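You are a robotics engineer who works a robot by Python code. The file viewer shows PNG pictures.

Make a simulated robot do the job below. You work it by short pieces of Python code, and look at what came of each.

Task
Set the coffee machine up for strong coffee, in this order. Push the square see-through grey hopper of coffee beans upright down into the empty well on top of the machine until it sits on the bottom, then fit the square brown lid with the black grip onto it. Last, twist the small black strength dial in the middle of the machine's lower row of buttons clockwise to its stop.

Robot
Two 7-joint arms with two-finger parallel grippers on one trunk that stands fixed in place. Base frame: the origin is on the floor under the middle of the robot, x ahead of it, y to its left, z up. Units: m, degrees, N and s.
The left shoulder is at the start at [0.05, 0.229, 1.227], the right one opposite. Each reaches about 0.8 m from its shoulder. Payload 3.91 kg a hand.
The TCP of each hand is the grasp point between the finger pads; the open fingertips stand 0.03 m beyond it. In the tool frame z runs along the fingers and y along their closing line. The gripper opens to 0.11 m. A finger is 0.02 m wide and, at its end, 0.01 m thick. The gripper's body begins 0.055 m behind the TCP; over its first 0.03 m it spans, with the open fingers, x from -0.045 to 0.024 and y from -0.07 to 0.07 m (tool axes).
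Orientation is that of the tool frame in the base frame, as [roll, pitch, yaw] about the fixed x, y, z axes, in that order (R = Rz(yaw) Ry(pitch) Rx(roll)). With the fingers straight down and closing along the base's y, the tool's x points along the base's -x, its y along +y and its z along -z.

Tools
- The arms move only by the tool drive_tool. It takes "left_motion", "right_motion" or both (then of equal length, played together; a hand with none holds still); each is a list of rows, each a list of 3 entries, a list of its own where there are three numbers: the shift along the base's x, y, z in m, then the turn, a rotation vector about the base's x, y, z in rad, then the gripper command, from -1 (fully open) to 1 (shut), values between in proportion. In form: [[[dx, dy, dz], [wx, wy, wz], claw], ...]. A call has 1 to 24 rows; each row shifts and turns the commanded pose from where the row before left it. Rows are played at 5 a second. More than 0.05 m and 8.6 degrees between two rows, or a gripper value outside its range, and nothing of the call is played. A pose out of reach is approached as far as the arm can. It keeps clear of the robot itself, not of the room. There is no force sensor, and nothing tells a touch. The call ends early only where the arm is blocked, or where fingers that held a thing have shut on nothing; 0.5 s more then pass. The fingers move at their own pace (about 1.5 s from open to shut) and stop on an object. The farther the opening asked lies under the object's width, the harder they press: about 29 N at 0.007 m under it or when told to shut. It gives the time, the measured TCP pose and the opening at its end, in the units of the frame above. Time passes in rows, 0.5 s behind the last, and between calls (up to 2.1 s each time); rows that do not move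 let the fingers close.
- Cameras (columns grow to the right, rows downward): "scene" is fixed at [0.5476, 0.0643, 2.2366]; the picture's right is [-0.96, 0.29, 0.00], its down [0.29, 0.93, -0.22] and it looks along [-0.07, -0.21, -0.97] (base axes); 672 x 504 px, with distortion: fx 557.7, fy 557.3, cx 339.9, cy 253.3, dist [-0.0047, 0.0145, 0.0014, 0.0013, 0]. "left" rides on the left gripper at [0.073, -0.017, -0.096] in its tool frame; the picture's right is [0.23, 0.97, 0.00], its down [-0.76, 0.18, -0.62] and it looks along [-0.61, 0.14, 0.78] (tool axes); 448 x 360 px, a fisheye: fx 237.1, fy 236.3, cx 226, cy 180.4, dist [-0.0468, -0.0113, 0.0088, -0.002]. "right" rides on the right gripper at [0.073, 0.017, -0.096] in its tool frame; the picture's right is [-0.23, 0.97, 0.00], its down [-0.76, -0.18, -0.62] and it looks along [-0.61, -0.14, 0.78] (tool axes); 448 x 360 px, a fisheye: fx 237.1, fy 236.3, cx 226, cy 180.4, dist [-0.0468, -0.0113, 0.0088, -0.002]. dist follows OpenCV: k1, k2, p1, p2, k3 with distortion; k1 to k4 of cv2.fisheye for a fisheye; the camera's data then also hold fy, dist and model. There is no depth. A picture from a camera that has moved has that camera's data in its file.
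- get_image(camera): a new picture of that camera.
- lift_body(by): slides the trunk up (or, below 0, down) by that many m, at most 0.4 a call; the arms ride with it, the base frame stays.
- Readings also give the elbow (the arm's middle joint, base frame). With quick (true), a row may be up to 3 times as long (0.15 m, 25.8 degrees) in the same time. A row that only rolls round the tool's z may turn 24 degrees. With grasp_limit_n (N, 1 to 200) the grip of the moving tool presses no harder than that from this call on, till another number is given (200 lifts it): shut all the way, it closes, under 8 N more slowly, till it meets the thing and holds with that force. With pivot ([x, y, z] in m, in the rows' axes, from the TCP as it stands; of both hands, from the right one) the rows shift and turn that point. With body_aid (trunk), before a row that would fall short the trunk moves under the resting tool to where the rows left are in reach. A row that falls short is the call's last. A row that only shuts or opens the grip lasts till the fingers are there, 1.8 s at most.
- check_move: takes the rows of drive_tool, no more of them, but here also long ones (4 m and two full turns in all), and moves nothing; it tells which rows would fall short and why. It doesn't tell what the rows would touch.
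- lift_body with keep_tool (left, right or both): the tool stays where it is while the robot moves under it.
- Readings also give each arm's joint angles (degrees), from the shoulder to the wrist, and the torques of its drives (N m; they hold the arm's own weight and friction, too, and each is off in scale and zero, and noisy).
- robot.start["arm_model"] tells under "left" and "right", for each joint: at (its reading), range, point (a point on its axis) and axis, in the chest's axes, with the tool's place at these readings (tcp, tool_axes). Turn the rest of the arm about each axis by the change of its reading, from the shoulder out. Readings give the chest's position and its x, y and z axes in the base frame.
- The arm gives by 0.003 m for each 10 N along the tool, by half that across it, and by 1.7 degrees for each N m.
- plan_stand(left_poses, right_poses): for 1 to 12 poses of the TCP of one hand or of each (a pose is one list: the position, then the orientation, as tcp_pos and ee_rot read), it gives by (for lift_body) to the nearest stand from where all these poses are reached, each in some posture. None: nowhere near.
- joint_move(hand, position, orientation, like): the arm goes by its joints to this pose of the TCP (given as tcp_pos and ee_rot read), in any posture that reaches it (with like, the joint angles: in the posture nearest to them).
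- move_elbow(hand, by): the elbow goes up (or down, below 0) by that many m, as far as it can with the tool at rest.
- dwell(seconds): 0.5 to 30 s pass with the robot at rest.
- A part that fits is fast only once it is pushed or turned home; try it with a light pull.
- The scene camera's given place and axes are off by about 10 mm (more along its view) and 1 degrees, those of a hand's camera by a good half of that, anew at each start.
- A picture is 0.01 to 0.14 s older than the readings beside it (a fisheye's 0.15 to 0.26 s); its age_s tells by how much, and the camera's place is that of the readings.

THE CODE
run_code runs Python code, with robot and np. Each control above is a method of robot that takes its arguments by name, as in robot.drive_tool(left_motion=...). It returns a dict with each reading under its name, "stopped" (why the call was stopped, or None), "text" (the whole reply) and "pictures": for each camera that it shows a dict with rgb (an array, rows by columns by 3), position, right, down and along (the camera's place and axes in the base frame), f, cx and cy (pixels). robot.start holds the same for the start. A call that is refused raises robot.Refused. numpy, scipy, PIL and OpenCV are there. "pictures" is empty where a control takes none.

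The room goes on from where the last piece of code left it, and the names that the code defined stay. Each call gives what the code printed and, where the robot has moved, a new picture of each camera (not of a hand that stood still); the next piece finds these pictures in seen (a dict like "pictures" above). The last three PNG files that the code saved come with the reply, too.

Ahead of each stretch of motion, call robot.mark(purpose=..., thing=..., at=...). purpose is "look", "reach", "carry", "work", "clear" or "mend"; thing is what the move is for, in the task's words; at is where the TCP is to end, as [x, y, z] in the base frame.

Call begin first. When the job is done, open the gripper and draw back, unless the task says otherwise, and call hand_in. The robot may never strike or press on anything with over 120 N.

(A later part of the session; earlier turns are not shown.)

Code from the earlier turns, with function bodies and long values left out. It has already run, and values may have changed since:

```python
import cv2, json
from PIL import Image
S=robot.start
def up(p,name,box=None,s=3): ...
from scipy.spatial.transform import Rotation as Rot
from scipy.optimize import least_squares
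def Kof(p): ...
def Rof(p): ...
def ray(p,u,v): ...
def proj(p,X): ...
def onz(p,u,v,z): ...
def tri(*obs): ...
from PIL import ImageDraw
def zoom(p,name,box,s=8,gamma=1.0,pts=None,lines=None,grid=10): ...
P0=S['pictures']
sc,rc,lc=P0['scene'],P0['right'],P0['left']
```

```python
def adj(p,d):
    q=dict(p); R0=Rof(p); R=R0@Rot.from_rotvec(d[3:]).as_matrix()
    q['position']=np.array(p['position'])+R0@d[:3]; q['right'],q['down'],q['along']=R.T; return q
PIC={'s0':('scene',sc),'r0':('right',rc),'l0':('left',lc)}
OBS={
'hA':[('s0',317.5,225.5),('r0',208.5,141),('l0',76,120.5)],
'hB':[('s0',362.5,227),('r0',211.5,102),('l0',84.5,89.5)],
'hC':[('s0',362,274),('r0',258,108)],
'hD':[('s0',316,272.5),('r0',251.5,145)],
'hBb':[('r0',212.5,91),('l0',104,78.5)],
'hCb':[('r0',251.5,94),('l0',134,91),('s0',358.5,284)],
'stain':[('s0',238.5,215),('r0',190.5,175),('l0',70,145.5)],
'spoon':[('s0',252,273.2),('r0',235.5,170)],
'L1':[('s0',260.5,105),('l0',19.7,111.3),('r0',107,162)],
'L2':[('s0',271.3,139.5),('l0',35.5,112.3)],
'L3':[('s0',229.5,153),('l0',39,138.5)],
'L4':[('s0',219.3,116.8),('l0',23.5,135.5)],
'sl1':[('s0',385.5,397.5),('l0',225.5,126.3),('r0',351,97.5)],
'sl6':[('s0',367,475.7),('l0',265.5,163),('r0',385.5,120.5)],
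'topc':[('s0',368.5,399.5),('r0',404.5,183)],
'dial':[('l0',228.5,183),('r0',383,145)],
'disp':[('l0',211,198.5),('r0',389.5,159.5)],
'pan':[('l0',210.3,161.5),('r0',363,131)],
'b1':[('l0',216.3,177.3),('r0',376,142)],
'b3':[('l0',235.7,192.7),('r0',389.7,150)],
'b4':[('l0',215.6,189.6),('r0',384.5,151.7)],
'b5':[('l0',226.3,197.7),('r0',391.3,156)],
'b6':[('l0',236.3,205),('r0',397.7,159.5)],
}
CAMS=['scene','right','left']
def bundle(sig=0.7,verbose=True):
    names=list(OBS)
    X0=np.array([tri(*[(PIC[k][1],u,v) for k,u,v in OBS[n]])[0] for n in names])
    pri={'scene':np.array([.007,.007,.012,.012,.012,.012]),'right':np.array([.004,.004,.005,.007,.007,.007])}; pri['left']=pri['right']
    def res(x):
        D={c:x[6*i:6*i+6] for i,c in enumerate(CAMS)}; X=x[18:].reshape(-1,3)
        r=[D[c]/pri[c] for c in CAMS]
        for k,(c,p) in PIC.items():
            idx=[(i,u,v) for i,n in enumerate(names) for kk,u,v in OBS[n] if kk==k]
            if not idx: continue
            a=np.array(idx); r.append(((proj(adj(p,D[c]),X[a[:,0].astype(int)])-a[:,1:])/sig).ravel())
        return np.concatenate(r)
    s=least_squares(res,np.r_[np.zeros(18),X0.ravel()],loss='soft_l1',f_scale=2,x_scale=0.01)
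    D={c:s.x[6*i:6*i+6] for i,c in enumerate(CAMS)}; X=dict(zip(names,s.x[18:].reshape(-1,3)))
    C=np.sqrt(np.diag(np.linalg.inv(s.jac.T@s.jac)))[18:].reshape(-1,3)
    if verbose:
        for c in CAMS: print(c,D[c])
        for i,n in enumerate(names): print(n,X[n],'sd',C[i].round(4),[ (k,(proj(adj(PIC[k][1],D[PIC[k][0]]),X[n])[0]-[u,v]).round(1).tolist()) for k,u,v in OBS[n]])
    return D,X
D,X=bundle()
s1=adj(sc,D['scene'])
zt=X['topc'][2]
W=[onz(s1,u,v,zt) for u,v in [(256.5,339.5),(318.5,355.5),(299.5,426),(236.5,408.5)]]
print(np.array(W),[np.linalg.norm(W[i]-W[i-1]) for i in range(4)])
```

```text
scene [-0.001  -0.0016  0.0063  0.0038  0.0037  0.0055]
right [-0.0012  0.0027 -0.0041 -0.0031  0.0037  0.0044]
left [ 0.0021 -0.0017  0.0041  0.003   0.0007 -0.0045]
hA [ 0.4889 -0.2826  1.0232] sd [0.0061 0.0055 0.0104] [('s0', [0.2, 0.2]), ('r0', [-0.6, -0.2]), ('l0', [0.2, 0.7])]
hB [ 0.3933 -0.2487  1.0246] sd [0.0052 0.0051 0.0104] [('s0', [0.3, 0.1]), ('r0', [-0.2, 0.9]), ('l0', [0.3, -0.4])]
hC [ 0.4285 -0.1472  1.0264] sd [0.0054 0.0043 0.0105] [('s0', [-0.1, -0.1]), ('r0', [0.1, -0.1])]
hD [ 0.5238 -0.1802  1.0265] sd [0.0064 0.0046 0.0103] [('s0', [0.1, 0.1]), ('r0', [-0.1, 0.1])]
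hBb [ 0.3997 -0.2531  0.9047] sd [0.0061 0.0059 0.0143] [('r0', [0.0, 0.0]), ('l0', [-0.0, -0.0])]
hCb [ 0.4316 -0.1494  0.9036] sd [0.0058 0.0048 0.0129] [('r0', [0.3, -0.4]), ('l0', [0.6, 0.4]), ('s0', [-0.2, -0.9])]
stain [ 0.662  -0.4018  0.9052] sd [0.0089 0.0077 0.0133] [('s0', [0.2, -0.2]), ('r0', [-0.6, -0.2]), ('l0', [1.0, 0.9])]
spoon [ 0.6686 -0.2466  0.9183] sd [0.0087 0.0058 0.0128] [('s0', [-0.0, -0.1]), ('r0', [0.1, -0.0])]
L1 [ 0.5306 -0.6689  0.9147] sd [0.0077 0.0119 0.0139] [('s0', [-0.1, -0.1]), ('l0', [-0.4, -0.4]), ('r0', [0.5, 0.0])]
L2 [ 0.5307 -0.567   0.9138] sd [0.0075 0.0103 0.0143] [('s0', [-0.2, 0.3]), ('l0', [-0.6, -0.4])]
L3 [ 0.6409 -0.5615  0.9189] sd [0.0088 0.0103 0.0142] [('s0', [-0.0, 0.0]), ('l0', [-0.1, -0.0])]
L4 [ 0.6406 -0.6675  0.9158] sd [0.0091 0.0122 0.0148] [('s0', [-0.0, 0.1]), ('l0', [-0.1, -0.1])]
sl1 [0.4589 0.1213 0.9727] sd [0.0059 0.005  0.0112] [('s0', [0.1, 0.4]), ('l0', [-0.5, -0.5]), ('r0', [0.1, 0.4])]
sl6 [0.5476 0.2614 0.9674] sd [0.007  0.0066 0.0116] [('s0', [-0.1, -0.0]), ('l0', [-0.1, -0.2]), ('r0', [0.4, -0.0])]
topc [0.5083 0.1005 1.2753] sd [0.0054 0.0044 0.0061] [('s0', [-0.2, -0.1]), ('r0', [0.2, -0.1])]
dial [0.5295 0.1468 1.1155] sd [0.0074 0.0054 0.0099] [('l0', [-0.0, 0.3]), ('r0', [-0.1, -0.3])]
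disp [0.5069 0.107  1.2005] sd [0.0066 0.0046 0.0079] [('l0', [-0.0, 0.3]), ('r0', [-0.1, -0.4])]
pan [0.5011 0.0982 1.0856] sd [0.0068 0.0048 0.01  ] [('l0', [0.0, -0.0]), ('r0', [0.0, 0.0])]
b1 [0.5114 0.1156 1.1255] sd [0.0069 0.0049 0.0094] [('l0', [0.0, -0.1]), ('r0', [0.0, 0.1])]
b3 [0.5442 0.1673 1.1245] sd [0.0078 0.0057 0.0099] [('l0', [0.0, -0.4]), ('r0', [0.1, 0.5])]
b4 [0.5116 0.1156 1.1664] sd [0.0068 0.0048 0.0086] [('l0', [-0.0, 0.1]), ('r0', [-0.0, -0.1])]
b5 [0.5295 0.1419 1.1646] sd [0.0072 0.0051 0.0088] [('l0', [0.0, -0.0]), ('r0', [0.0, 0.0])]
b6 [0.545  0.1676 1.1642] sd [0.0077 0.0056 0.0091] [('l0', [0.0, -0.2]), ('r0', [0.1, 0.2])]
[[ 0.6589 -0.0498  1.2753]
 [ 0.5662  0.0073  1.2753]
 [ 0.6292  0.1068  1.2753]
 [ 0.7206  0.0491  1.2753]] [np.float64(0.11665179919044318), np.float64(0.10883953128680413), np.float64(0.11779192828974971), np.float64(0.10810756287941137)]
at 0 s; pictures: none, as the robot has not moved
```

```python
AM=S['arm_model']
def fk(hand,q,cz=1.229,full=False):
    m=AM[hand]; T=np.eye(4); pts=[]
    for i in range(7):
        p=np.array(m['point'][i]); a=np.array(m['axis'][i]); a=a/np.linalg.norm(a)
        pts.append(T[:3,:3]@p+T[:3,3]+[0,0.0011,cz])
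        R=Rot.from_rotvec(a*np.radians(q[i]-m['at'][i])).as_matrix()
        Ti=np.eye(4);Ti[:3,:3]=R;Ti[:3,3]=p-R@p; T=T@Ti
    pos=T[:3,:3]@np.array(m['tcp'])+T[:3,3]+[0,0.0011,cz]; R=T[:3,:3]@np.array(m['tool_axes']).T
    return (pos,R,np.array(pts)) if full else (pos,R)
def ik(hand,pos,R,q0,cz=1.229,w=1e-5):
    lo,hi=np.array(AM[hand]['range']).T; q0=np.clip(q0,lo+.5,hi-.5)
    def r(q):
        p,Rq=fk(hand,q,cz); return np.r_[p-pos,0.2*Rot.from_matrix(Rq@R.T).as_rotvec(),w*(q-q0)]
    s=least_squares(r,q0,bounds=(lo,hi),x_scale=30,max_nfev=60); return s.x,np.linalg.norm(s.fun[:6])
def ori(yaw,down,roll=0):
    # fingers point along yaw, 'down' degrees below level; roll 0: camera on top, 180: camera underneath
    y,p=np.radians([yaw,down]); z=np.array([np.cos(y)*np.cos(p),np.sin(y)*np.cos(p),-np.sin(p)])
    x=np.array([np.cos(y)*np.sin(p),np.sin(y)*np.sin(p),np.cos(p)])
    return np.c_[x,np.cross(z,x),z]@Rot.from_euler('z',roll,degrees=True).as_matrix()
def rpy(R): return Rot.from_matrix(R).as_euler('xyz',degrees=True)
def Rrpy(e): return Rot.from_euler('xyz',e,degrees=True).as_matrix()
print(fk('right',[0,0,0,90,0,0,0])); print(fk('left',[0,0,0,90,0,0,0]))
rng=np.random.default_rng(0)
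def sols(hand,pos,R,cz=1.229,n=10):
    lo,hi=np.array(AM[hand]['range']).T; out=[]
    for i in range(n):
        q,e=ik(hand,np.array(pos),R,np.array(S[hand+'_joint angles']) if i==0 else rng.uniform(lo,hi),cz)
        if e<2e-3: out.append((np.minimum(q-lo,hi-q).min(),q,fk(hand,q,cz,True)[2][3],i))
    return out
for nm,pos,yaw in [('hop',[0.455,-0.225,1.0],70.7),('well',[0.638,0.019,1.39],58),('lid',[0.57,-0.616,0.95],1)]:
    for roll in (0,180):
        o=sols('right',pos,ori(yaw,38,roll))
        print(nm,roll,len(o))
        for m,q,e,i in o[:5]: print('   ',i,round(m),q.round(0),e.round(2))
```

```text
(array([ 0.56  , -0.2278,  0.8989]), array([[-0.0001, -0.    ,  1.    ],
       [ 0.    ,  1.    ,  0.    ],
       [-1.    ,  0.    , -0.0001]]))
(array([0.56  , 0.23  , 0.8989]), array([[-0.0001, -0.0001,  1.    ],
       [-0.0001,  1.    ,  0.0001],
       [-1.    , -0.0001, -0.0001]]))
hop 0 5
    0 0 [ 117.   63. -147.  106.  -14.   28.  -93.] [ 0.19 -0.5   1.28]
    2 0 [  21.    6.   21.  106. -122.  115.  -60.] [ 0.18 -0.27  0.95]
    5 38 [ 17.  46. -10. 106. -90.  75. -49.] [ 0.13 -0.45  1.03]
    6 38 [ 16.  45.  -9. 106. -91.  77. -49.] [ 0.13 -0.44  1.02]
    7 38 [ 48.  70. -60. 106. -64.  46. -56.] [ 0.15 -0.51  1.16]
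hop 180 5
    1 38 [ 18.  49. -13. 106.  93. -72. -49.] [ 0.13 -0.46  1.04]
    2 38 [ 67.  72. -83. 106. -56.  41. 119.] [ 0.15 -0.52  1.19]
    4 37 [ 16.  43.  -7. 106. -92.  78. 131.] [ 0.13 -0.44  1.02]
    8 16 [ 16.  23.   9. 106.  73. -99. -52.] [ 0.15 -0.35  0.96]
    9 27 [ 15.  34.   0. 106.  81. -88. -50.] [ 0.14 -0.4   0.99]
well 0 4
    0 19 [ 130.    2. -128.   36.  -11.   60.  -36.] [ 0.3  -0.22  1.42]
    1 25 [ 128.    4. -122.   36.  -19.   60.  -33.] [ 0.3  -0.23  1.41]
    2 29 [120.   6. -94.  36. -50.  66. -25.] [ 0.32 -0.24  1.38]
    8 0 [134. -22. 147.  36.  83.  75. -58.] [ 0.27 -0.12  1.42]
well 180 3
    1 6 [ 101.  -17.   14.   36. -158.   95.  148.] [ 0.34 -0.14  1.3 ]
    4 22 [104.  -1. -38.  36.  74. -83. -21.] [ 0.35 -0.21  1.32]
    8 29 [114.   6. -75.  36. 111. -71. -22.] [ 0.33 -0.24  1.36]
lid 0 7
    0 7 [  94.   65. -140.   54.   13.   20.  -85.] [ 0.19 -0.5   1.22]
    2 52 [ 56.  70. -73.  54. -54.  25. -46.] [ 0.16 -0.51  1.16]
    5 17 [  90.   26.  130.   54.  125.   59. -108.] [ 0.32 -0.38  1.22]
    6 52 [ 61.  70. -81.  54. -48.  24. -48.] [ 0.16 -0.51  1.17]
    7 37 [ 55.  70. -71.  54. 125. -26. 135.] [ 0.16 -0.51  1.16]
lid 180 5
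    2 0 [  48.   22.   59.   54. -164.   73.  114.] [ 0.26 -0.36  1.05]
    4 35 [ 51.  69. -64.  54. -59.  27. 137.] [ 0.15 -0.51  1.16]
    5 25 [  85.   69. -122.   54.   -9.   19.  110.] [ 0.18 -0.51  1.21]
    8 52 [ 28.  50.   2.  54.  71. -50. -40.] [ 0.16 -0.47  1.06]
    9 47 [ 39.  29.  41.  54.  34. -68. -56.] [ 0.23 -0.39  1.03]
at 0 s; pictures: none, as the robot has not moved
```

```python
from scipy.spatial.transform import Slerp
from scipy.interpolate import CubicSpline
last=S
def cur(hand): return np.array(last[hand+'_tcp_pos']),Rrpy(last[hand+'_ee_rot'])
def mkrows(hand,pos,R,claw,n=None,via=None,claw0=None,start=None,rs=(0,1),vmax=0.042,wmax=7.8):
    p0,R0=start if start is not None else cur(hand)
    if R is None: R=R0
    ctrl=np.array([p0]+[np.array(v) for v in (via or [])]+[np.array(pos)])
    from math import comb
    k=len(ctrl)-1
    bez=lambda s: sum(comb(k,i)*(1-s)**(k-i)*s**i*ctrl[i] for i in range(k+1))
    rv=Rot.from_matrix(R@R0.T).as_rotvec()
    def prof(t,a=0.25):
        v=1/(1-a)
        return np.where(t<a,v*t*t/(2*a),np.where(t>1-a,1-v*(1-t)**2/(2*a),v*(t-a/2)))
    for N in range(n or 2,60):
        s=prof(np.linspace(0,1,N+1)); P=np.array([bez(x) for x in s]); sr=np.clip((s-rs[0])/(rs[1]-rs[0]),0,1)
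        dP=np.diff(P,axis=0); dW=np.diff(sr)[:,None]*rv
        if np.linalg.norm(dP,axis=1).max()<=vmax and np.degrees(np.linalg.norm(dW,axis=1).max())<=wmax: break
    c0=claw if claw0 is None else claw0
    return [[dP[i].tolist(),dW[i].tolist(),float(c0+(claw-c0)*min(1,(i+1)/max(1,N*0.7)))] for i in range(N)]
def show(hand):
    print('t',last['clock'],'stop',last['stopped'],'| pos',last[hand+'_tcp_pos'],'rot',last[hand+'_ee_rot'],'w',last[hand+'_grip_width'],'\n q',last[hand+'_joint angles'],'tau',last[hand+'_joint torques'],'elbow',last[hand+'_elbow'],'chest',last['chest position'])
def drive(hand,rows,**kw):
    global last
    last=robot.drive_tool(**{hand+'_motion':rows},**kw); show(hand); return last
hc=np.mean([X[k] for k in('hA','hB','hC','hD')],axis=0)
Rh=ori(70.8,35); ah=np.array([np.cos(np.radians(70.8)),np.sin(np.radians(70.8)),0])
g=hc-0.014*ah-[0,0,0.028]; pre=g-0.115*Rh[:,2]
print(hc,g,pre)
rows=mkrows('right',pre,Rh,-1,via=[pre-0.12*Rh[:,2]+[0,0,0.05]])
print(len(rows)); print(robot.check_move(right_motion=rows)['text'])
```

```text
[ 0.4586 -0.2147  1.0252] [ 0.454  -0.2279  0.9972] [ 0.423  -0.3168  1.0631]
21
every row is in reach
at 0 s; pictures: scene
```

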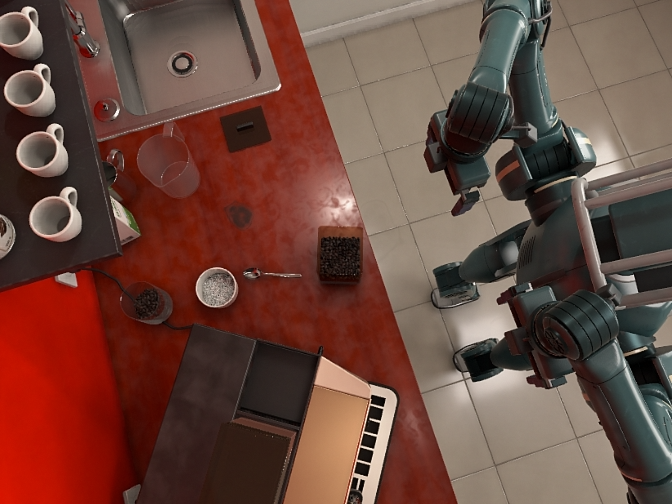

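```python
def grab(cam,n=3):
    ps=[robot.get_image(camera=cam)['pictures'][cam] for i in range(n)]
    p=dict(ps[-1]); p['rgb']=np.mean([np.asarray(q['rgb']).astype(float) for q in ps],axis=0); return p
scA=grab('scene',4)
robot.mark(purpose='reach',thing='hopper of coffee beans',at=pre.tolist())
drive('right',rows)
r1=grab('right'); s1p=grab('scene')
zoom(r1,'a.png',(0,0,448,360),3,0.7,grid=20)
```

```text
t 4.5 stop None | pos [0.4236, -0.3172, 1.0631] rot [-180.0, -54.9, 70.7] w 0.11 
 q [114.3, 86.6, -125.4, 105.3, -37.5, 53.0, -76.4] tau [8.3, -4.29, 6.65, 0.45, 0.59, -0.31, 0.01] elbow [0.0842, -0.5378, 1.2308] chest [0.0001, 0.0011, 1.2292]
at 5 s; pictures: scene, right, a.png
```

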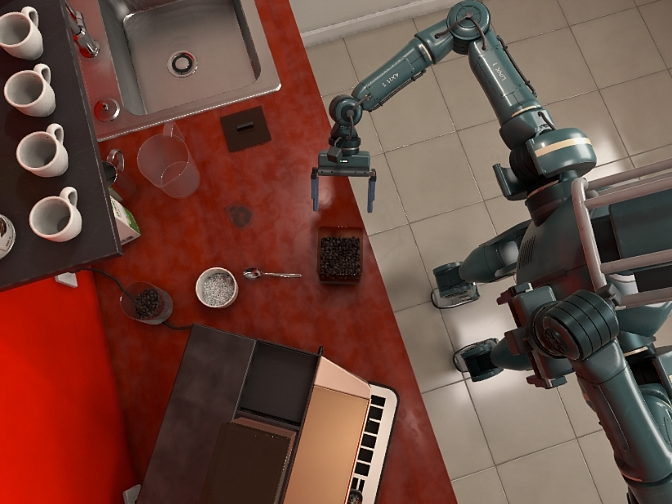

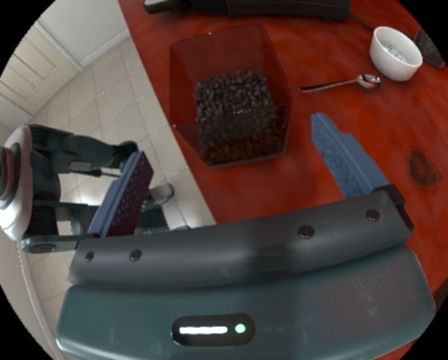

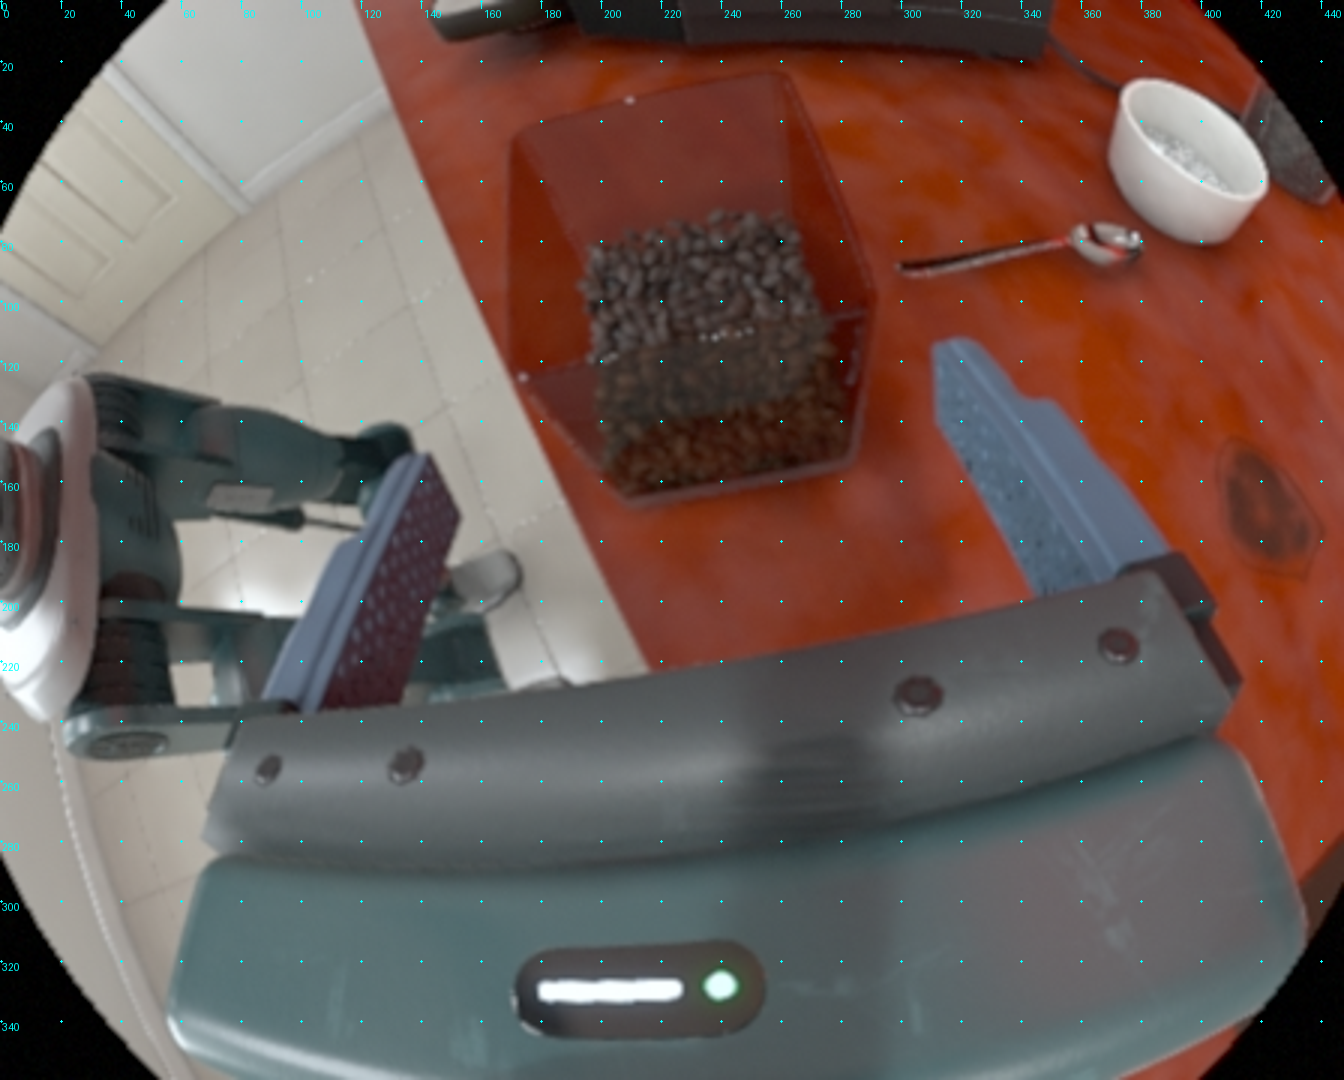

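```python
T1=cur('right')
def tips(T,w=0.11):
    p,R=T; return np.array([p+R@[sx*0.01,sy*w/2,0.03] for sy in(-1,1) for sx in (1,-1)])
def enh(p,name,box,s,lo,hi,ch=None,**kw):
    q=dict(p); a=np.asarray(p['rgb']).astype(float)
    if ch is not None: a=np.repeat((a@np.array(ch))[:,:,None],3,2)
    q['rgb']=np.clip((a-lo)/(np.array(hi)-lo),0,1)*255; zoom(q,name,box,s,1.0,**kw)
enh(adj(r1,D['right']),'a.png',(130,10,335,185),7,np.array([10,0,0]),np.array([130,60,60]),pts=np.vstack([tips(T1)]+[X[k] for k in('hA','hB','hC','hD','hBb','hCb')]))
zoom(adj(s1p,D['scene']),'b.png',(300,140,390,295),8,0.6,pts=tips(T1))
zoom(r1,'c.png',(285,0,448,200),6,0.7)
```

```text
at 5 s; pictures: a.png, b.png, c.png
```

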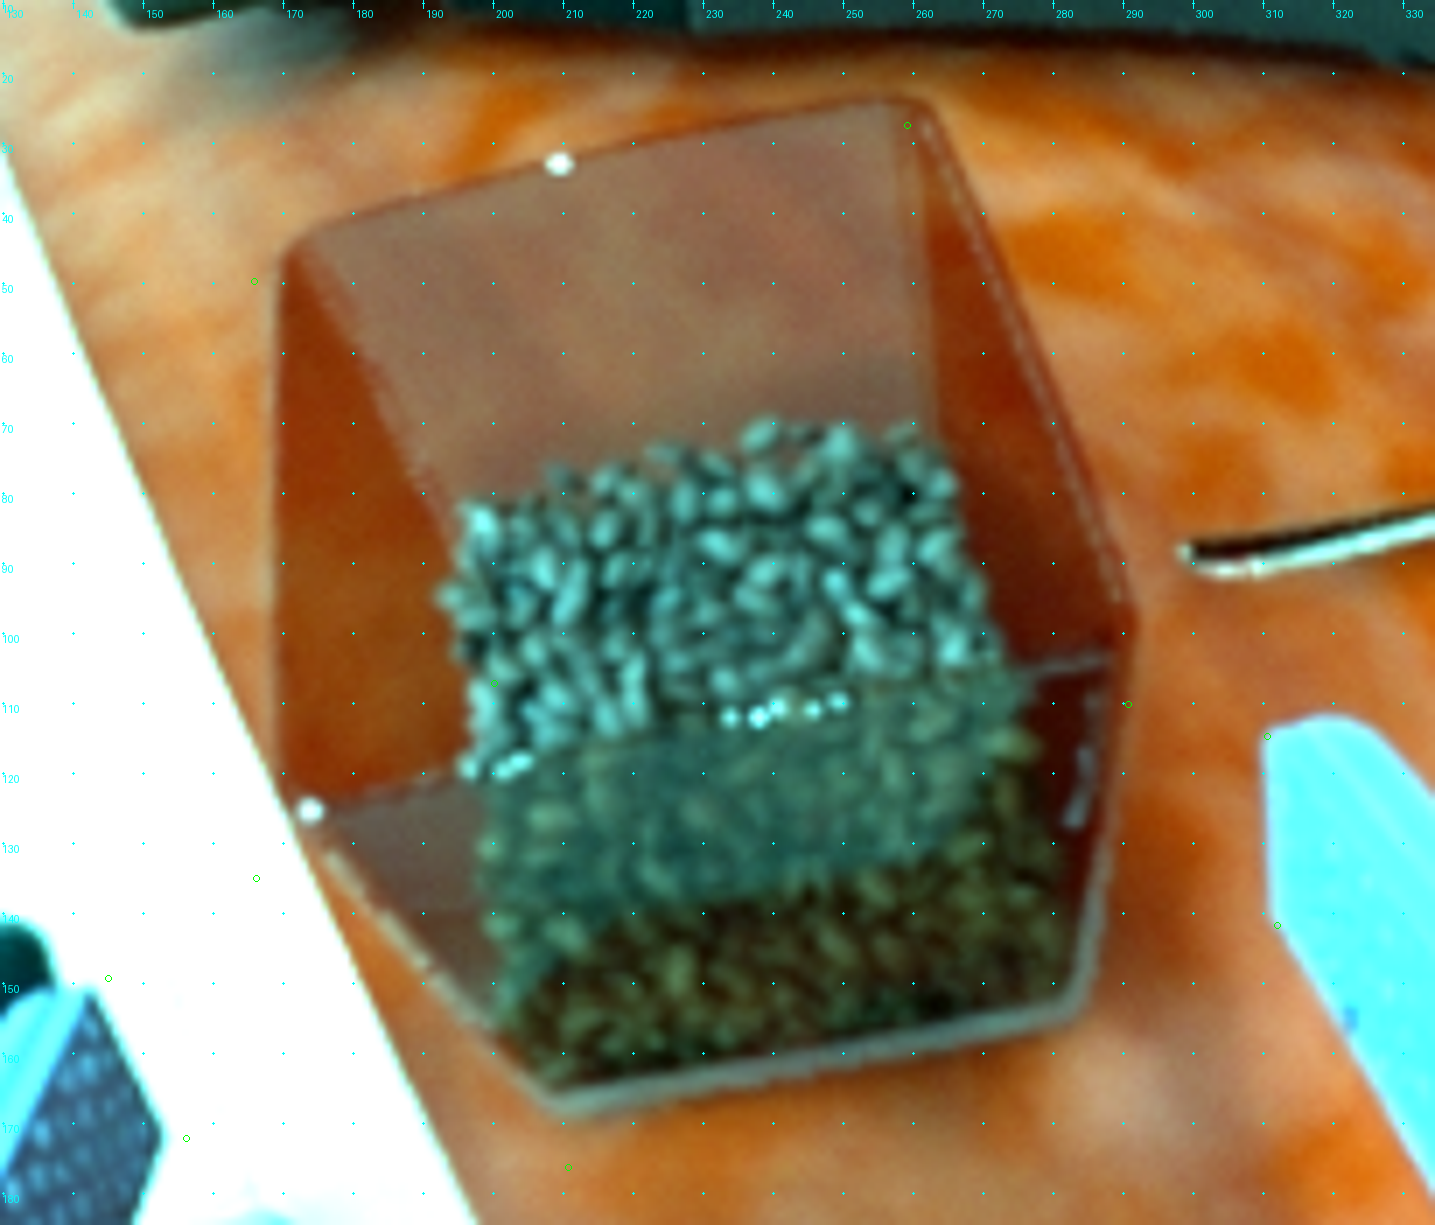

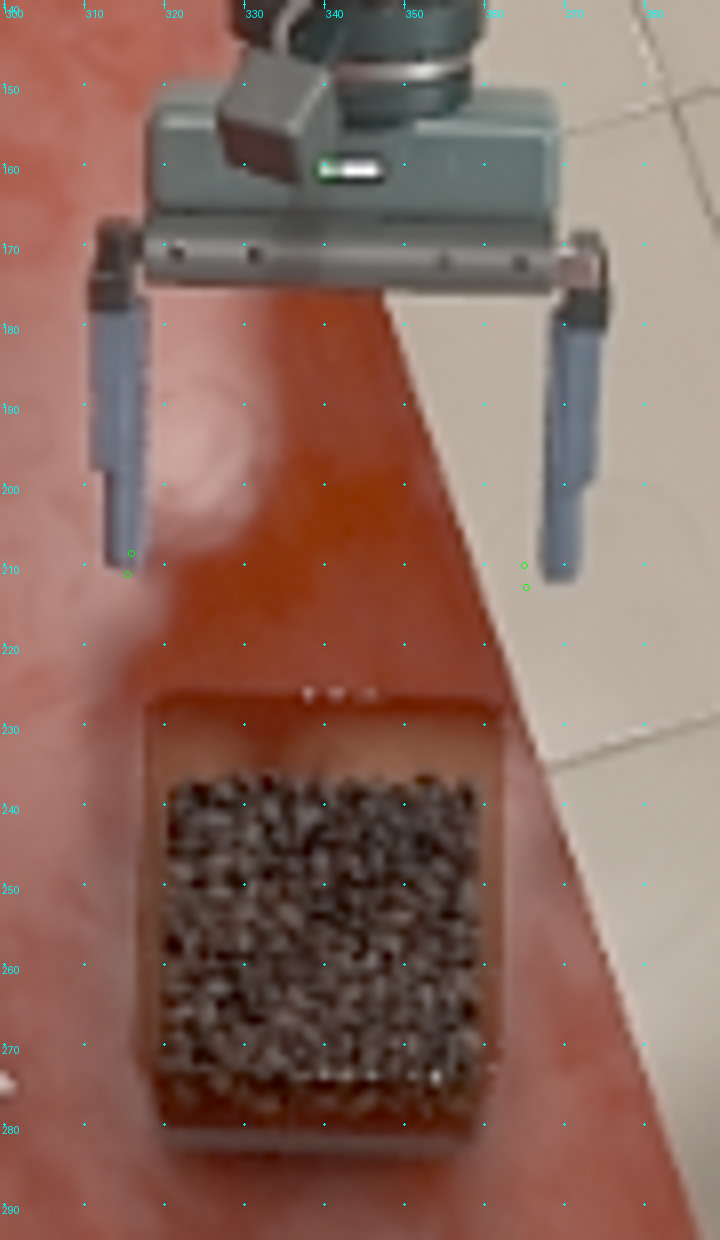

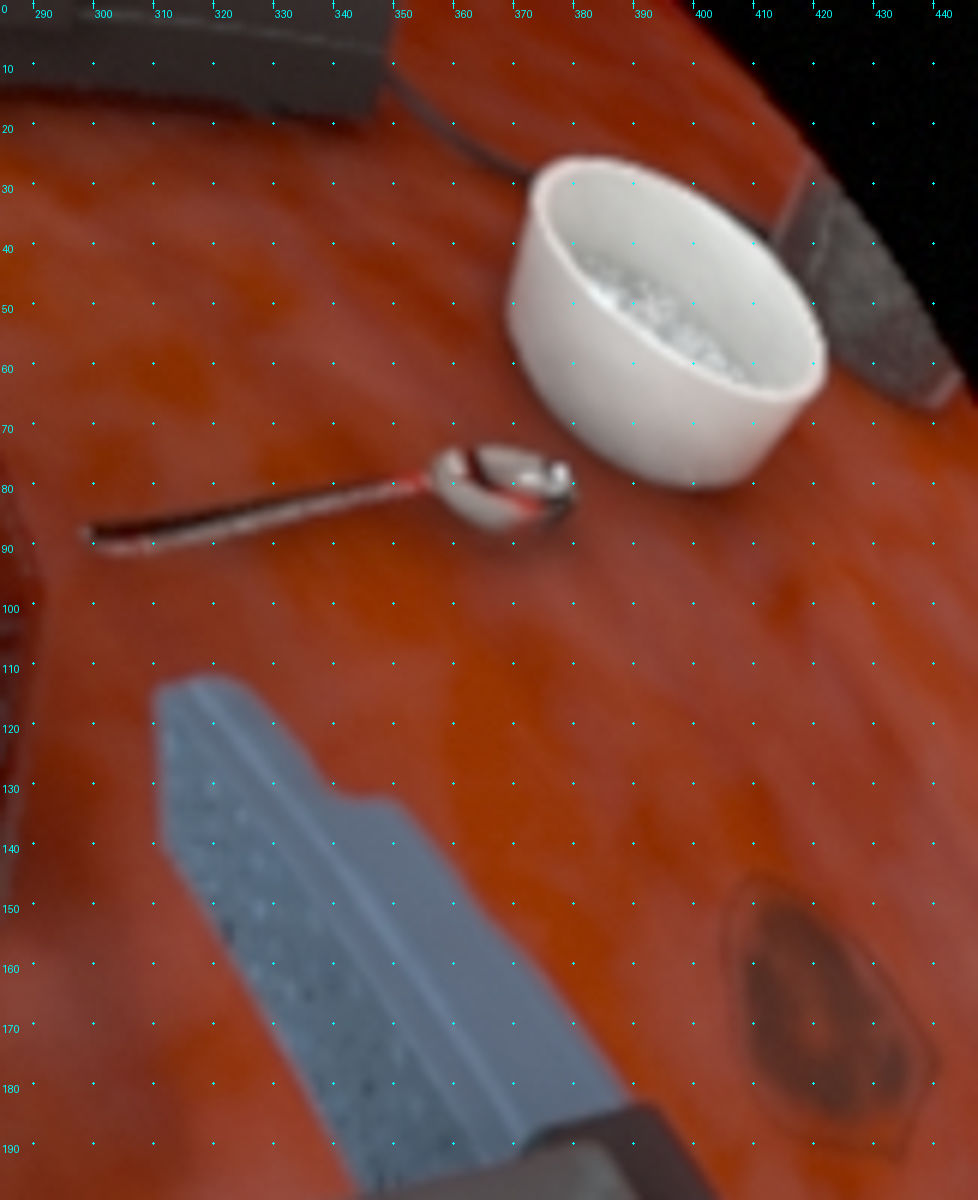

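```python
PIC['r1']=('right',r1); PIC['s1']=('scene',s1p)
OBS['hA'].append(('r1',293,103));OBS['hB'].append(('r1',168.5,127.3));OBS['hC'].append(('r1',169.3,43.5));OBS['hD'].append(('r1',261.5,22.5))
OBS['hBb'].append(('r1',208,169.5)); OBS['stain'].append(('r1',421,169))
OBS['spoon']=[('s0',242.8,273),('r1',380.5,82),('r0',235.5,177)]
OBS['spe']=[('s0',301.3,275.2),('r1',297.7,88.5)]
KN=[]
t=tips(T1)
for x,uv in zip(t,[(142.7,149.7),(153.3,171.8),(309.5,113.5),(311.5,141)]): KN.append(('r1',x,uv))
for x,uv in zip(t,[(367.2,209.5),(367.3,212.3),(317.8,208),(317.6,210.7)]): KN.append(('s1',x,uv))
TL0=(np.array(S['left_tcp_pos']),Rrpy(S['left_ee_rot']))
for x,uv in zip(tips(TL0),[(134,109.5),(132.5,137),(311.5,146.3),(300,169.5)]): KN.append(('l0',x,uv))
def rectc(a,b,c,d,s=0.0004):
    return lambda X: np.r_[(X[a]+X[c]-X[b]-X[d])/s,(X[a][2]-X[b][2])/s,(X[a][2]-X[d][2])/s,np.dot(X[a]-X[b],X[c]-X[b])/0.1/s]
CON=[rectc('hA','hB','hC','hD'),rectc('L1','L2','L3','L4'),
 lambda X: np.array([X['hBb'][2]-X['stain'][2],X['hCb'][2]-X['stain'][2],X['sl1'][2]-X['sl6'][2],X['b1'][2]-X['b3'][2],X['b4'][2]-X['b6'][2]])/0.001]
def bundle(sig=0.7,verbose=True,only=None):
    names=list(OBS)
    X0=np.array([tri(*[(PIC[k][1],u,v) for k,u,v in OBS[n]])[0] for n in names])
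    pri={'scene':np.array([.007,.007,.012,.012,.012,.012]),'right':np.array([.004,.004,.005,.007,.007,.007])}; pri['left']=pri['right']
    IDX={k:np.array([(i,u,v) for i,n in enumerate(names) for kk,u,v in OBS[n] if kk==k]) for k in PIC}
    def res(x):
        D={c:x[6*i:6*i+6] for i,c in enumerate(CAMS)}; X=x[18:].reshape(-1,3)
        r=[D[c]/pri[c] for c in CAMS]
        for k,(c,p) in PIC.items():
            a=IDX[k]; q=adj(p,D[c])
            if len(a): r.append(((proj(q,X[a[:,0].astype(int)])-a[:,1:])/sig).ravel())
            kn=[z for z in KN if z[0]==k]
            if kn: r.append(((proj(q,[z[1] for z in kn])-np.array([z[2] for z in kn]))/sig).ravel())
        Xd=dict(zip(names,X))
        for f in CON: r.append(f(Xd))
        return np.concatenate(r)
    s=least_squares(res,np.r_[np.zeros(18),X0.ravel()],loss='soft_l1',f_scale=2,x_scale=0.01,max_nfev=60)
    D={c:s.x[6*i:6*i+6] for i,c in enumerate(CAMS)}; X=dict(zip(names,s.x[18:].reshape(-1,3)))
    C=np.sqrt(np.diag(np.linalg.inv(s.jac.T@s.jac)))[18:].reshape(-1,3)
    if verbose:
        for c in CAMS: print(c,D[c])
        for i,n in enumerate(names):
            if only is None or n in only: print(n,X[n],'sd',C[i].round(4),[ (k,(proj(adj(PIC[k][1],D[PIC[k][0]]),X[n])[0]-[u,v]).round(1).tolist()) for k,u,v in OBS[n]])
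        print([(k,(proj(adj(PIC[k][1],D[PIC[k][0]]),x)[0]-uv).round(1).tolist()) for k,x,uv in KN])
    return D,X
D,X=bundle()
def rectinfo(P):
    P=np.array(P); e1=(P[0]-P[1]+P[3]-P[2])/2; e2=(P[2]-P[1]+P[3]-P[0])/2
    print('centre',P.mean(0),'sides',round(np.linalg.norm(e1),4),round(np.linalg.norm(e2),4),'yaws',np.degrees(np.arctan2([e1[1],e2[1]],[e1[0],e2[0]])))
rectinfo([X[k] for k in('hA','hB','hC','hD')]); rectinfo([X[k] for k in('L4','L1','L2','L3')])
s1=adj(sc,D['scene']); zt=X['topc'][2]
rectinfo([onz(s1,u,v,zt) for u,v in [(256.5,339.5),(318.5,355.5),(299.5,426),(236.5,408.5)]])
```

```text
scene [-0.0015  0.      0.0045  0.0024  0.0003  0.0075]
right [-0.0007  0.0015 -0.0024 -0.0116  0.0077  0.0083]
left [ 0.0013  0.0045  0.0071  0.0047  0.0023 -0.003 ]
hA [ 0.4933 -0.2803  1.026 ] sd [0.0007 0.0007 0.0011] [('s0', [0.7, -0.1]), ('r0', [-0.6, 0.0]), ('l0', [-0.0, 0.7]), ('r1', [-0.2, -0.6])]
hB [ 0.3991 -0.2465  1.0261] sd [0.0005 0.0008 0.0011] [('s0', [0.2, 0.0]), ('r0', [-0.1, 1.5]), ('l0', [0.3, -0.2]), ('r1', [-0.1, 0.5])]
hC [ 0.4357 -0.1445  1.0262] sd [0.0007 0.0012 0.0011] [('s0', [-0.8, 0.4]), ('r0', [0.5, 0.6]), ('r1', [-0.4, 0.4])]
hD [ 0.5299 -0.1783  1.0261] sd [0.0009 0.0011 0.0011] [('s0', [-0.2, 0.2]), ('r0', [-0.1, 0.1]), ('r1', [0.1, 0.5])]
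hBb [ 0.4025 -0.2481  0.9097] sd [0.0009 0.0012 0.0024] [('r0', [0.5, -0.8]), ('l0', [0.3, -0.4]), ('r1', [0.6, 0.2])]
hCb [ 0.4369 -0.1468  0.9088] sd [0.0015 0.0016 0.0026] [('r0', [0.5, -0.2]), ('l0', [0.3, 0.9]), ('s0', [0.2, -1.1])]
stain [ 0.6651 -0.3978  0.909 ] sd [0.0023 0.0012 0.0024] [('s0', [1.4, 0.0]), ('r0', [-0.5, -0.5]), ('l0', [0.9, 1.1]), ('r1', [1.0, -0.1])]
spoon [ 0.6986 -0.2542  0.9138] sd [0.0024 0.0012 0.0028] [('s0', [-1.1, -0.1]), ('r1', [-0.3, -0.6]), ('r0', [-1.5, -2.1])]
L1 [ 0.5362 -0.6672  0.9146] sd [0.0021 0.0035 0.0047] [('s0', [-0.1, 0.0]), ('l0', [-0.5, -0.2]), ('r0', [0.3, 0.1])]
L2 [ 0.5359 -0.5637  0.9146] sd [0.0019 0.0032 0.0047] [('s0', [0.1, 0.8]), ('l0', [-0.5, -0.2])]
L3 [ 0.6467 -0.5634  0.9146] sd [0.0023 0.0031 0.0047] [('s0', [-0.1, -0.4]), ('l0', [-0.1, -0.5])]
L4 [ 0.6469 -0.6669  0.9146] sd [0.0024 0.0035 0.0047] [('s0', [-0.3, 0.2]), ('l0', [-0.2, 0.1])]
sl1 [0.4653 0.1238 0.971 ] sd [0.0019 0.0019 0.0037] [('s0', [-0.0, 0.6]), ('l0', [-0.3, -0.6]), ('r0', [-0.2, 0.2])]
sl6 [0.5533 0.2629 0.9708] sd [0.0024 0.0025 0.0037] [('s0', [0.1, -0.2]), ('l0', [-0.0, 0.3]), ('r0', [0.4, 0.0])]
topc [0.5131 0.1028 1.2755] sd [0.002  0.0019 0.0023] [('s0', [-0.0, -0.0]), ('r0', [0.0, -0.0])]
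dial [0.5334 0.1477 1.1188] sd [0.0041 0.0025 0.0051] [('l0', [-0.0, 0.2]), ('r0', [-0.1, -0.2])]
disp [0.5105 0.1079 1.2033] sd [0.0032 0.0017 0.0036] [('l0', [-0.0, 0.0]), ('r0', [-0.0, -0.0])]
pan [0.5055 0.0995 1.0882] sd [0.0035 0.002  0.0051] [('l0', [0.0, -0.1]), ('r0', [0.0, 0.1])]
b1 [0.5156 0.1168 1.128 ] sd [0.003  0.0019 0.0037] [('l0', [0.0, -0.2]), ('r0', [0.0, 0.2])]
b3 [0.5477 0.1679 1.128 ] sd [0.0035 0.0023 0.0038] [('l0', [0.0, -0.5]), ('r0', [0.2, 0.5])]
b4 [0.5159 0.1168 1.1686] sd [0.0029 0.0018 0.0033] [('l0', [0.1, -0.1]), ('r0', [-0.1, 0.1])]
b5 [0.533  0.1427 1.1677] sd [0.0039 0.0022 0.0044] [('l0', [0.0, -0.2]), ('r0', [0.0, 0.2])]
b6 [0.5476 0.1678 1.1685] sd [0.0033 0.0021 0.0033] [('l0', [-0.0, -0.3]), ('r0', [0.2, 0.3])]
spe [ 0.5635 -0.2059  0.9121] sd [0.0015 0.0014 0.0027] [('s0', [-0.1, -0.0]), ('r1', [-0.1, 0.0])]
[('r1', [-0.3, -0.7]), ('r1', [0.5, 0.3]), ('r1', [0.2, 0.1]), ('r1', [-0.3, -0.2]), ('s1', [0.1, 1.8]), ('s1', [-0.2, -3.7]), ('s1', [-0.3, 1.9]), ('s1', [0.4, -3.5]), ('l0', [0.0, -0.9]), ('l0', [0.1, 0.9]), ('l0', [0.1, -0.6]), ('l0', [-0.4, 1.1])]
centre [ 0.4645 -0.2124  1.0261] sides 0.1001 0.1084 yaws [-19.7687  70.2562]
centre [ 0.5914 -0.6153  0.9146] sides 0.1108 0.1035 yaws [ 0.1494 90.1179]
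centre [0.6488 0.0302 1.2755] sides 0.1087 0.1174 yaws [-32.0151  57.7684]
at 5 s; pictures: none, as the robot has not moved
```

```python
KN=[k for k in KN if k[0]!='s1']+[('s1',t[0],(367.2,212.3)),('s1',t[2],(317.7,210.7))]
D,X=bundle(only=['hA','hB','hC','hD','hBb','stain','topc'])
rectinfo([X[k] for k in('hA','hB','hC','hD')]); rectinfo([X[k] for k in('L4','L1','L2','L3')])
s1=adj(sc,D['scene']); zt=X['topc'][2]
rectinfo([onz(s1,u,v,zt) for u,v in [(256.5,339.5),(318.5,355.5),(299.5,426),(236.5,408.5)]])
def dirv(y): return np.array([np.cos(np.radians(y)),np.sin(np.radians(y)),0])
hc=np.mean([X[k] for k in('hA','hB','hC','hD')],axis=0); hy=70.25
Rh=ori(hy,35); g=hc-0.015*dirv(hy)-[0,0,0.027]
rows=mkrows('right',g,Rh,-1,n=9,via=[g-0.10*Rh[:,2],g-0.08*Rh[:,2],g-0.04*Rh[:,2]])
print(g,len(rows),robot.check_move(right_motion=rows)['text'])
print(((T1[0]+np.cumsum([r[0] for r in rows],0)-g)@Rh))
```

```text
scene [-0.0017 -0.0018  0.0039  0.0016  0.0006  0.0067]
right [-0.0006  0.0015 -0.0025 -0.0118  0.0071  0.0081]
left [ 0.0014  0.0045  0.0071  0.0049  0.0017 -0.0034]
hA [ 0.4931 -0.2806  1.0265] sd [0.0007 0.0006 0.001 ] [('s0', [0.7, 0.0]), ('r0', [-0.6, 0.1]), ('l0', [-0.1, 0.7]), ('r1', [-0.1, -0.5])]
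hB [ 0.3991 -0.2468  1.0265] sd [0.0005 0.0008 0.001 ] [('s0', [0.2, 0.2]), ('r0', [-0.2, 1.5]), ('l0', [0.3, -0.1]), ('r1', [-0.2, 0.5])]
hC [ 0.4356 -0.145   1.0267] sd [0.0007 0.0011 0.0011] [('s0', [-0.8, 0.5]), ('r0', [0.4, 0.7]), ('r1', [-0.4, 0.4])]
hD [ 0.5296 -0.1787  1.0266] sd [0.0008 0.001  0.001 ] [('s0', [-0.1, 0.3]), ('r0', [-0.2, 0.1]), ('r1', [0.1, 0.5])]
hBb [ 0.4024 -0.2484  0.9103] sd [0.0009 0.0011 0.0024] [('r0', [0.5, -0.7]), ('l0', [0.3, -0.3]), ('r1', [0.5, 0.2])]
stain [ 0.6647 -0.3978  0.9097] sd [0.0023 0.0012 0.0024] [('s0', [1.5, 0.1]), ('r0', [-0.5, -0.5]), ('l0', [0.9, 1.1]), ('r1', [1.1, -0.1])]
topc [0.5126 0.1021 1.2759] sd [0.0019 0.0018 0.0023] [('s0', [0.0, 0.0]), ('r0', [-0.0, 0.0])]
[('r1', [-0.2, -0.7]), ('r1', [0.5, 0.2]), ('r1', [0.2, 0.1]), ('r1', [-0.3, -0.3]), ('l0', [0.0, -0.9]), ('l0', [0.2, 0.9]), ('l0', [0.1, -0.6]), ('l0', [-0.4, 1.1]), ('s1', [0.1, -0.5]), ('s1', [-0.1, -0.4])]
centre [ 0.4643 -0.2128  1.0266] sides 0.0999 0.1082 yaws [-19.7583  70.27  ]
centre [ 0.5914 -0.6157  0.915 ] sides 0.1108 0.1034 yaws [ 0.1746 90.143 ]
centre [0.6485 0.0295 1.2759] sides 0.1087 0.1175 yaws [-31.9769  57.8037]
[ 0.4593 -0.2269  0.9996] 9 every row is in reach
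[[-0.0032 -0.0027 -0.1138]
 [-0.0021 -0.0017 -0.107 ]
 [-0.001  -0.0008 -0.0952]
 [-0.0004 -0.0003 -0.0806]
 [-0.0001 -0.0001 -0.0631]
 [-0.     -0.     -0.0429]
 [-0.     -0.     -0.0209]
 [-0.     -0.     -0.0053]
 [ 0.      0.      0.    ]]
at 5 s; pictures: scene
```

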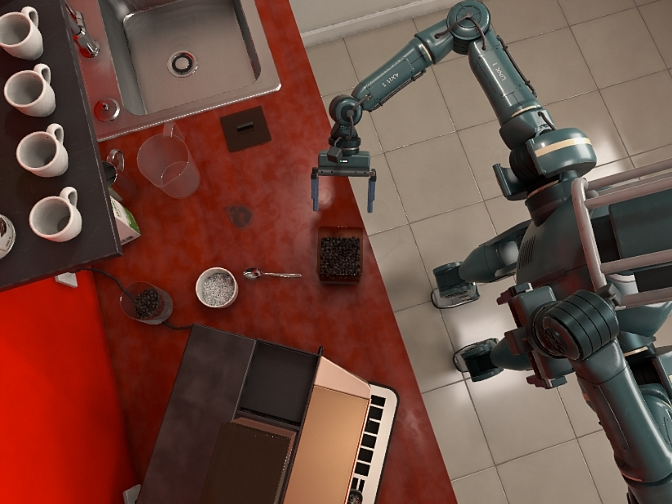

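```python
robot.mark(purpose='reach',thing='hopper of coffee beans',at=g.tolist())
drive('right',rows+[[[0,0,0],[0,0,0],1]])
r2=grab('right'); s2p=grab('scene'); T2=cur('right')
HP=np.array([X[k] for k in('hA','hB','hC','hD')])
zoom(adj(r2,D['right']),'a.png',(0,0,448,360),3,0.7,grid=20,lines=[np.vstack([HP,HP[:1]])])
zoom(adj(s2p,D['scene']),'b.png',(295,200,390,300),9,0.6,pts=tips(T2,last['right_grip_width']))
```

```text
t 7.5 stop None | pos [0.4601, -0.2271, 1.0] rot [-180.0, -55.0, 70.1] w 0.1017 
 q [96.6, 70.3, -120.1, 105.3, -33.1, 32.3, -78.8] tau [10.26, -1.27, 6.08, 0.48, 0.42, -0.18, -0.02] elbow [0.169, -0.5145, 1.2287] chest [0.0, 0.0011, 1.2286]
at 8 s; pictures: scene, right, a.png, b.png
```

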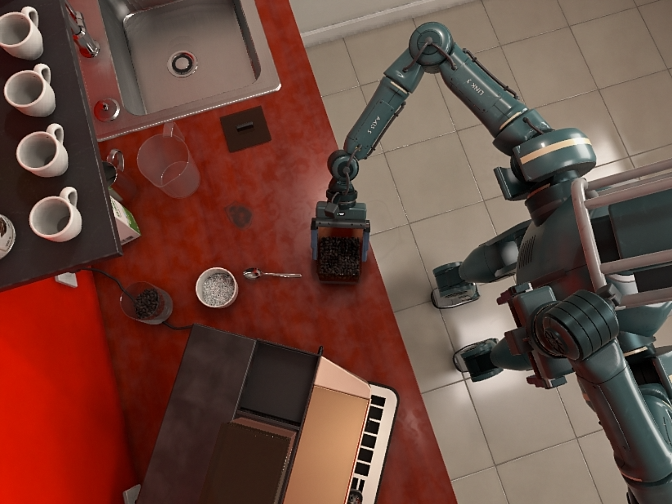

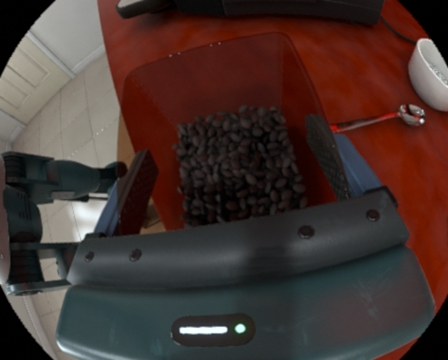

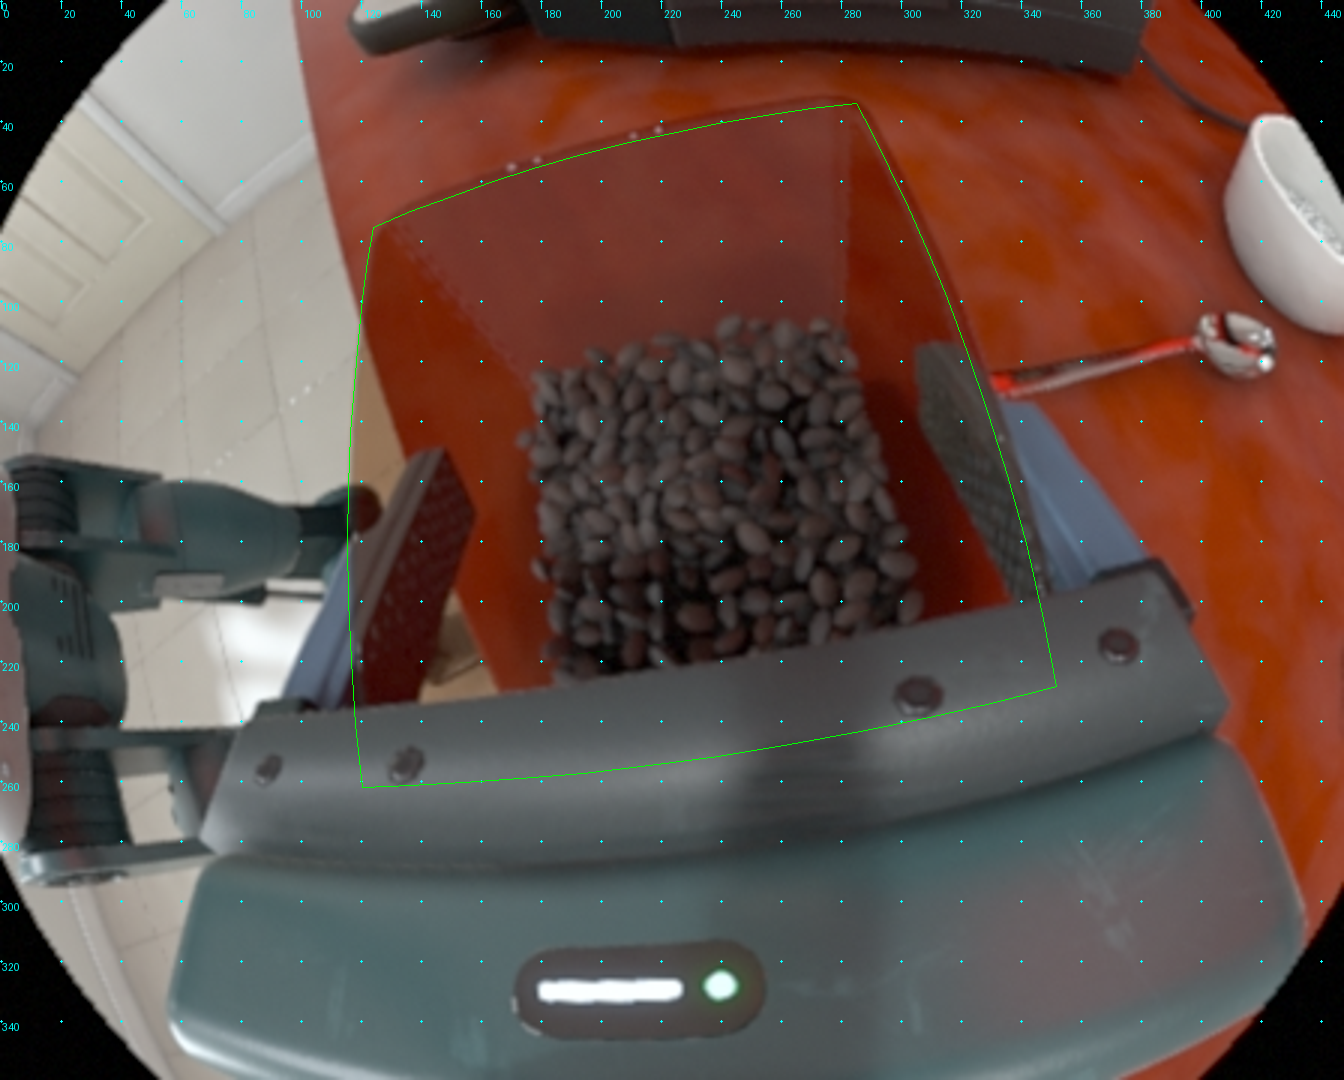

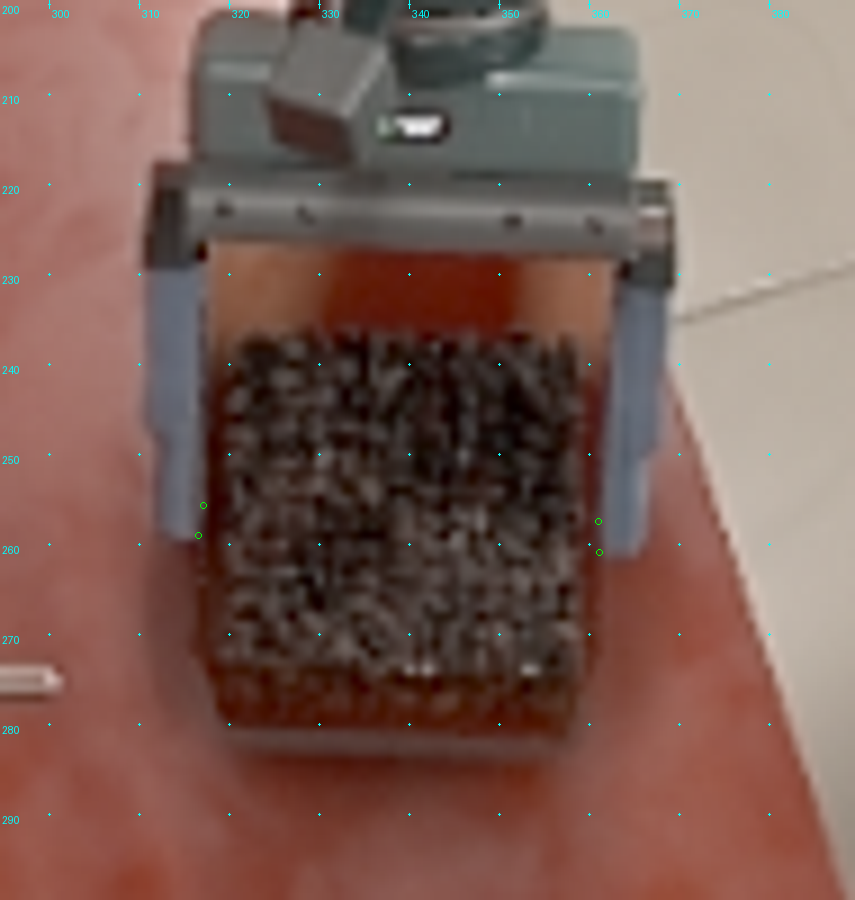

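```python
wy=57.9; wc=np.array([0.6485,0.0295,1.276]); Rw=ori(wy,35)
over=wc-0.015*dirv(wy)+[0,0,0.125]
prew=over-0.17*dirv(wy)
rows=mkrows('right',prew,Rw,1,via=[T2[0]+[0,0,0.15],prew-0.07*dirv(wy)-[0,0,0.06]])
rows2=mkrows('right',over,Rw,1,start=(prew,Rw))
print(len(rows),len(rows2)); ck=robot.check_move(right_motion=rows+rows2)['text']; print(ck)
if 'every row is in reach' in ck:
    robot.mark(purpose='carry',thing='hopper of coffee beans',at=prew.tolist())
    drive('right',rows)
    r3=grab('right'); s3p=grab('scene'); T3=cur('right')
    WP=np.array([onz(s1,u,v,zt) for u,v in [(256.5,339.5),(318.5,355.5),(299.5,426),(236.5,408.5)]])
    zoom(adj(r3,D['right']),'a.png',(0,0,448,360),3,0.6,grid=20,pts=WP)
```

```text
16 6
every row is in reach
t 11.1 stop None | pos [0.5493, -0.1289, 1.3994] rot [179.9, -54.8, 57.9] w 0.1017 
 q [137.1, 39.1, -111.7, 76.4, -35.8, 57.0, -25.6] tau [14.85, -3.28, 6.22, -3.41, 0.41, -1.24, 0.01] elbow [0.2287, -0.4079, 1.4039] chest [0.0002, 0.001, 1.2288]
at 11 s; pictures: scene, right, a.png
```

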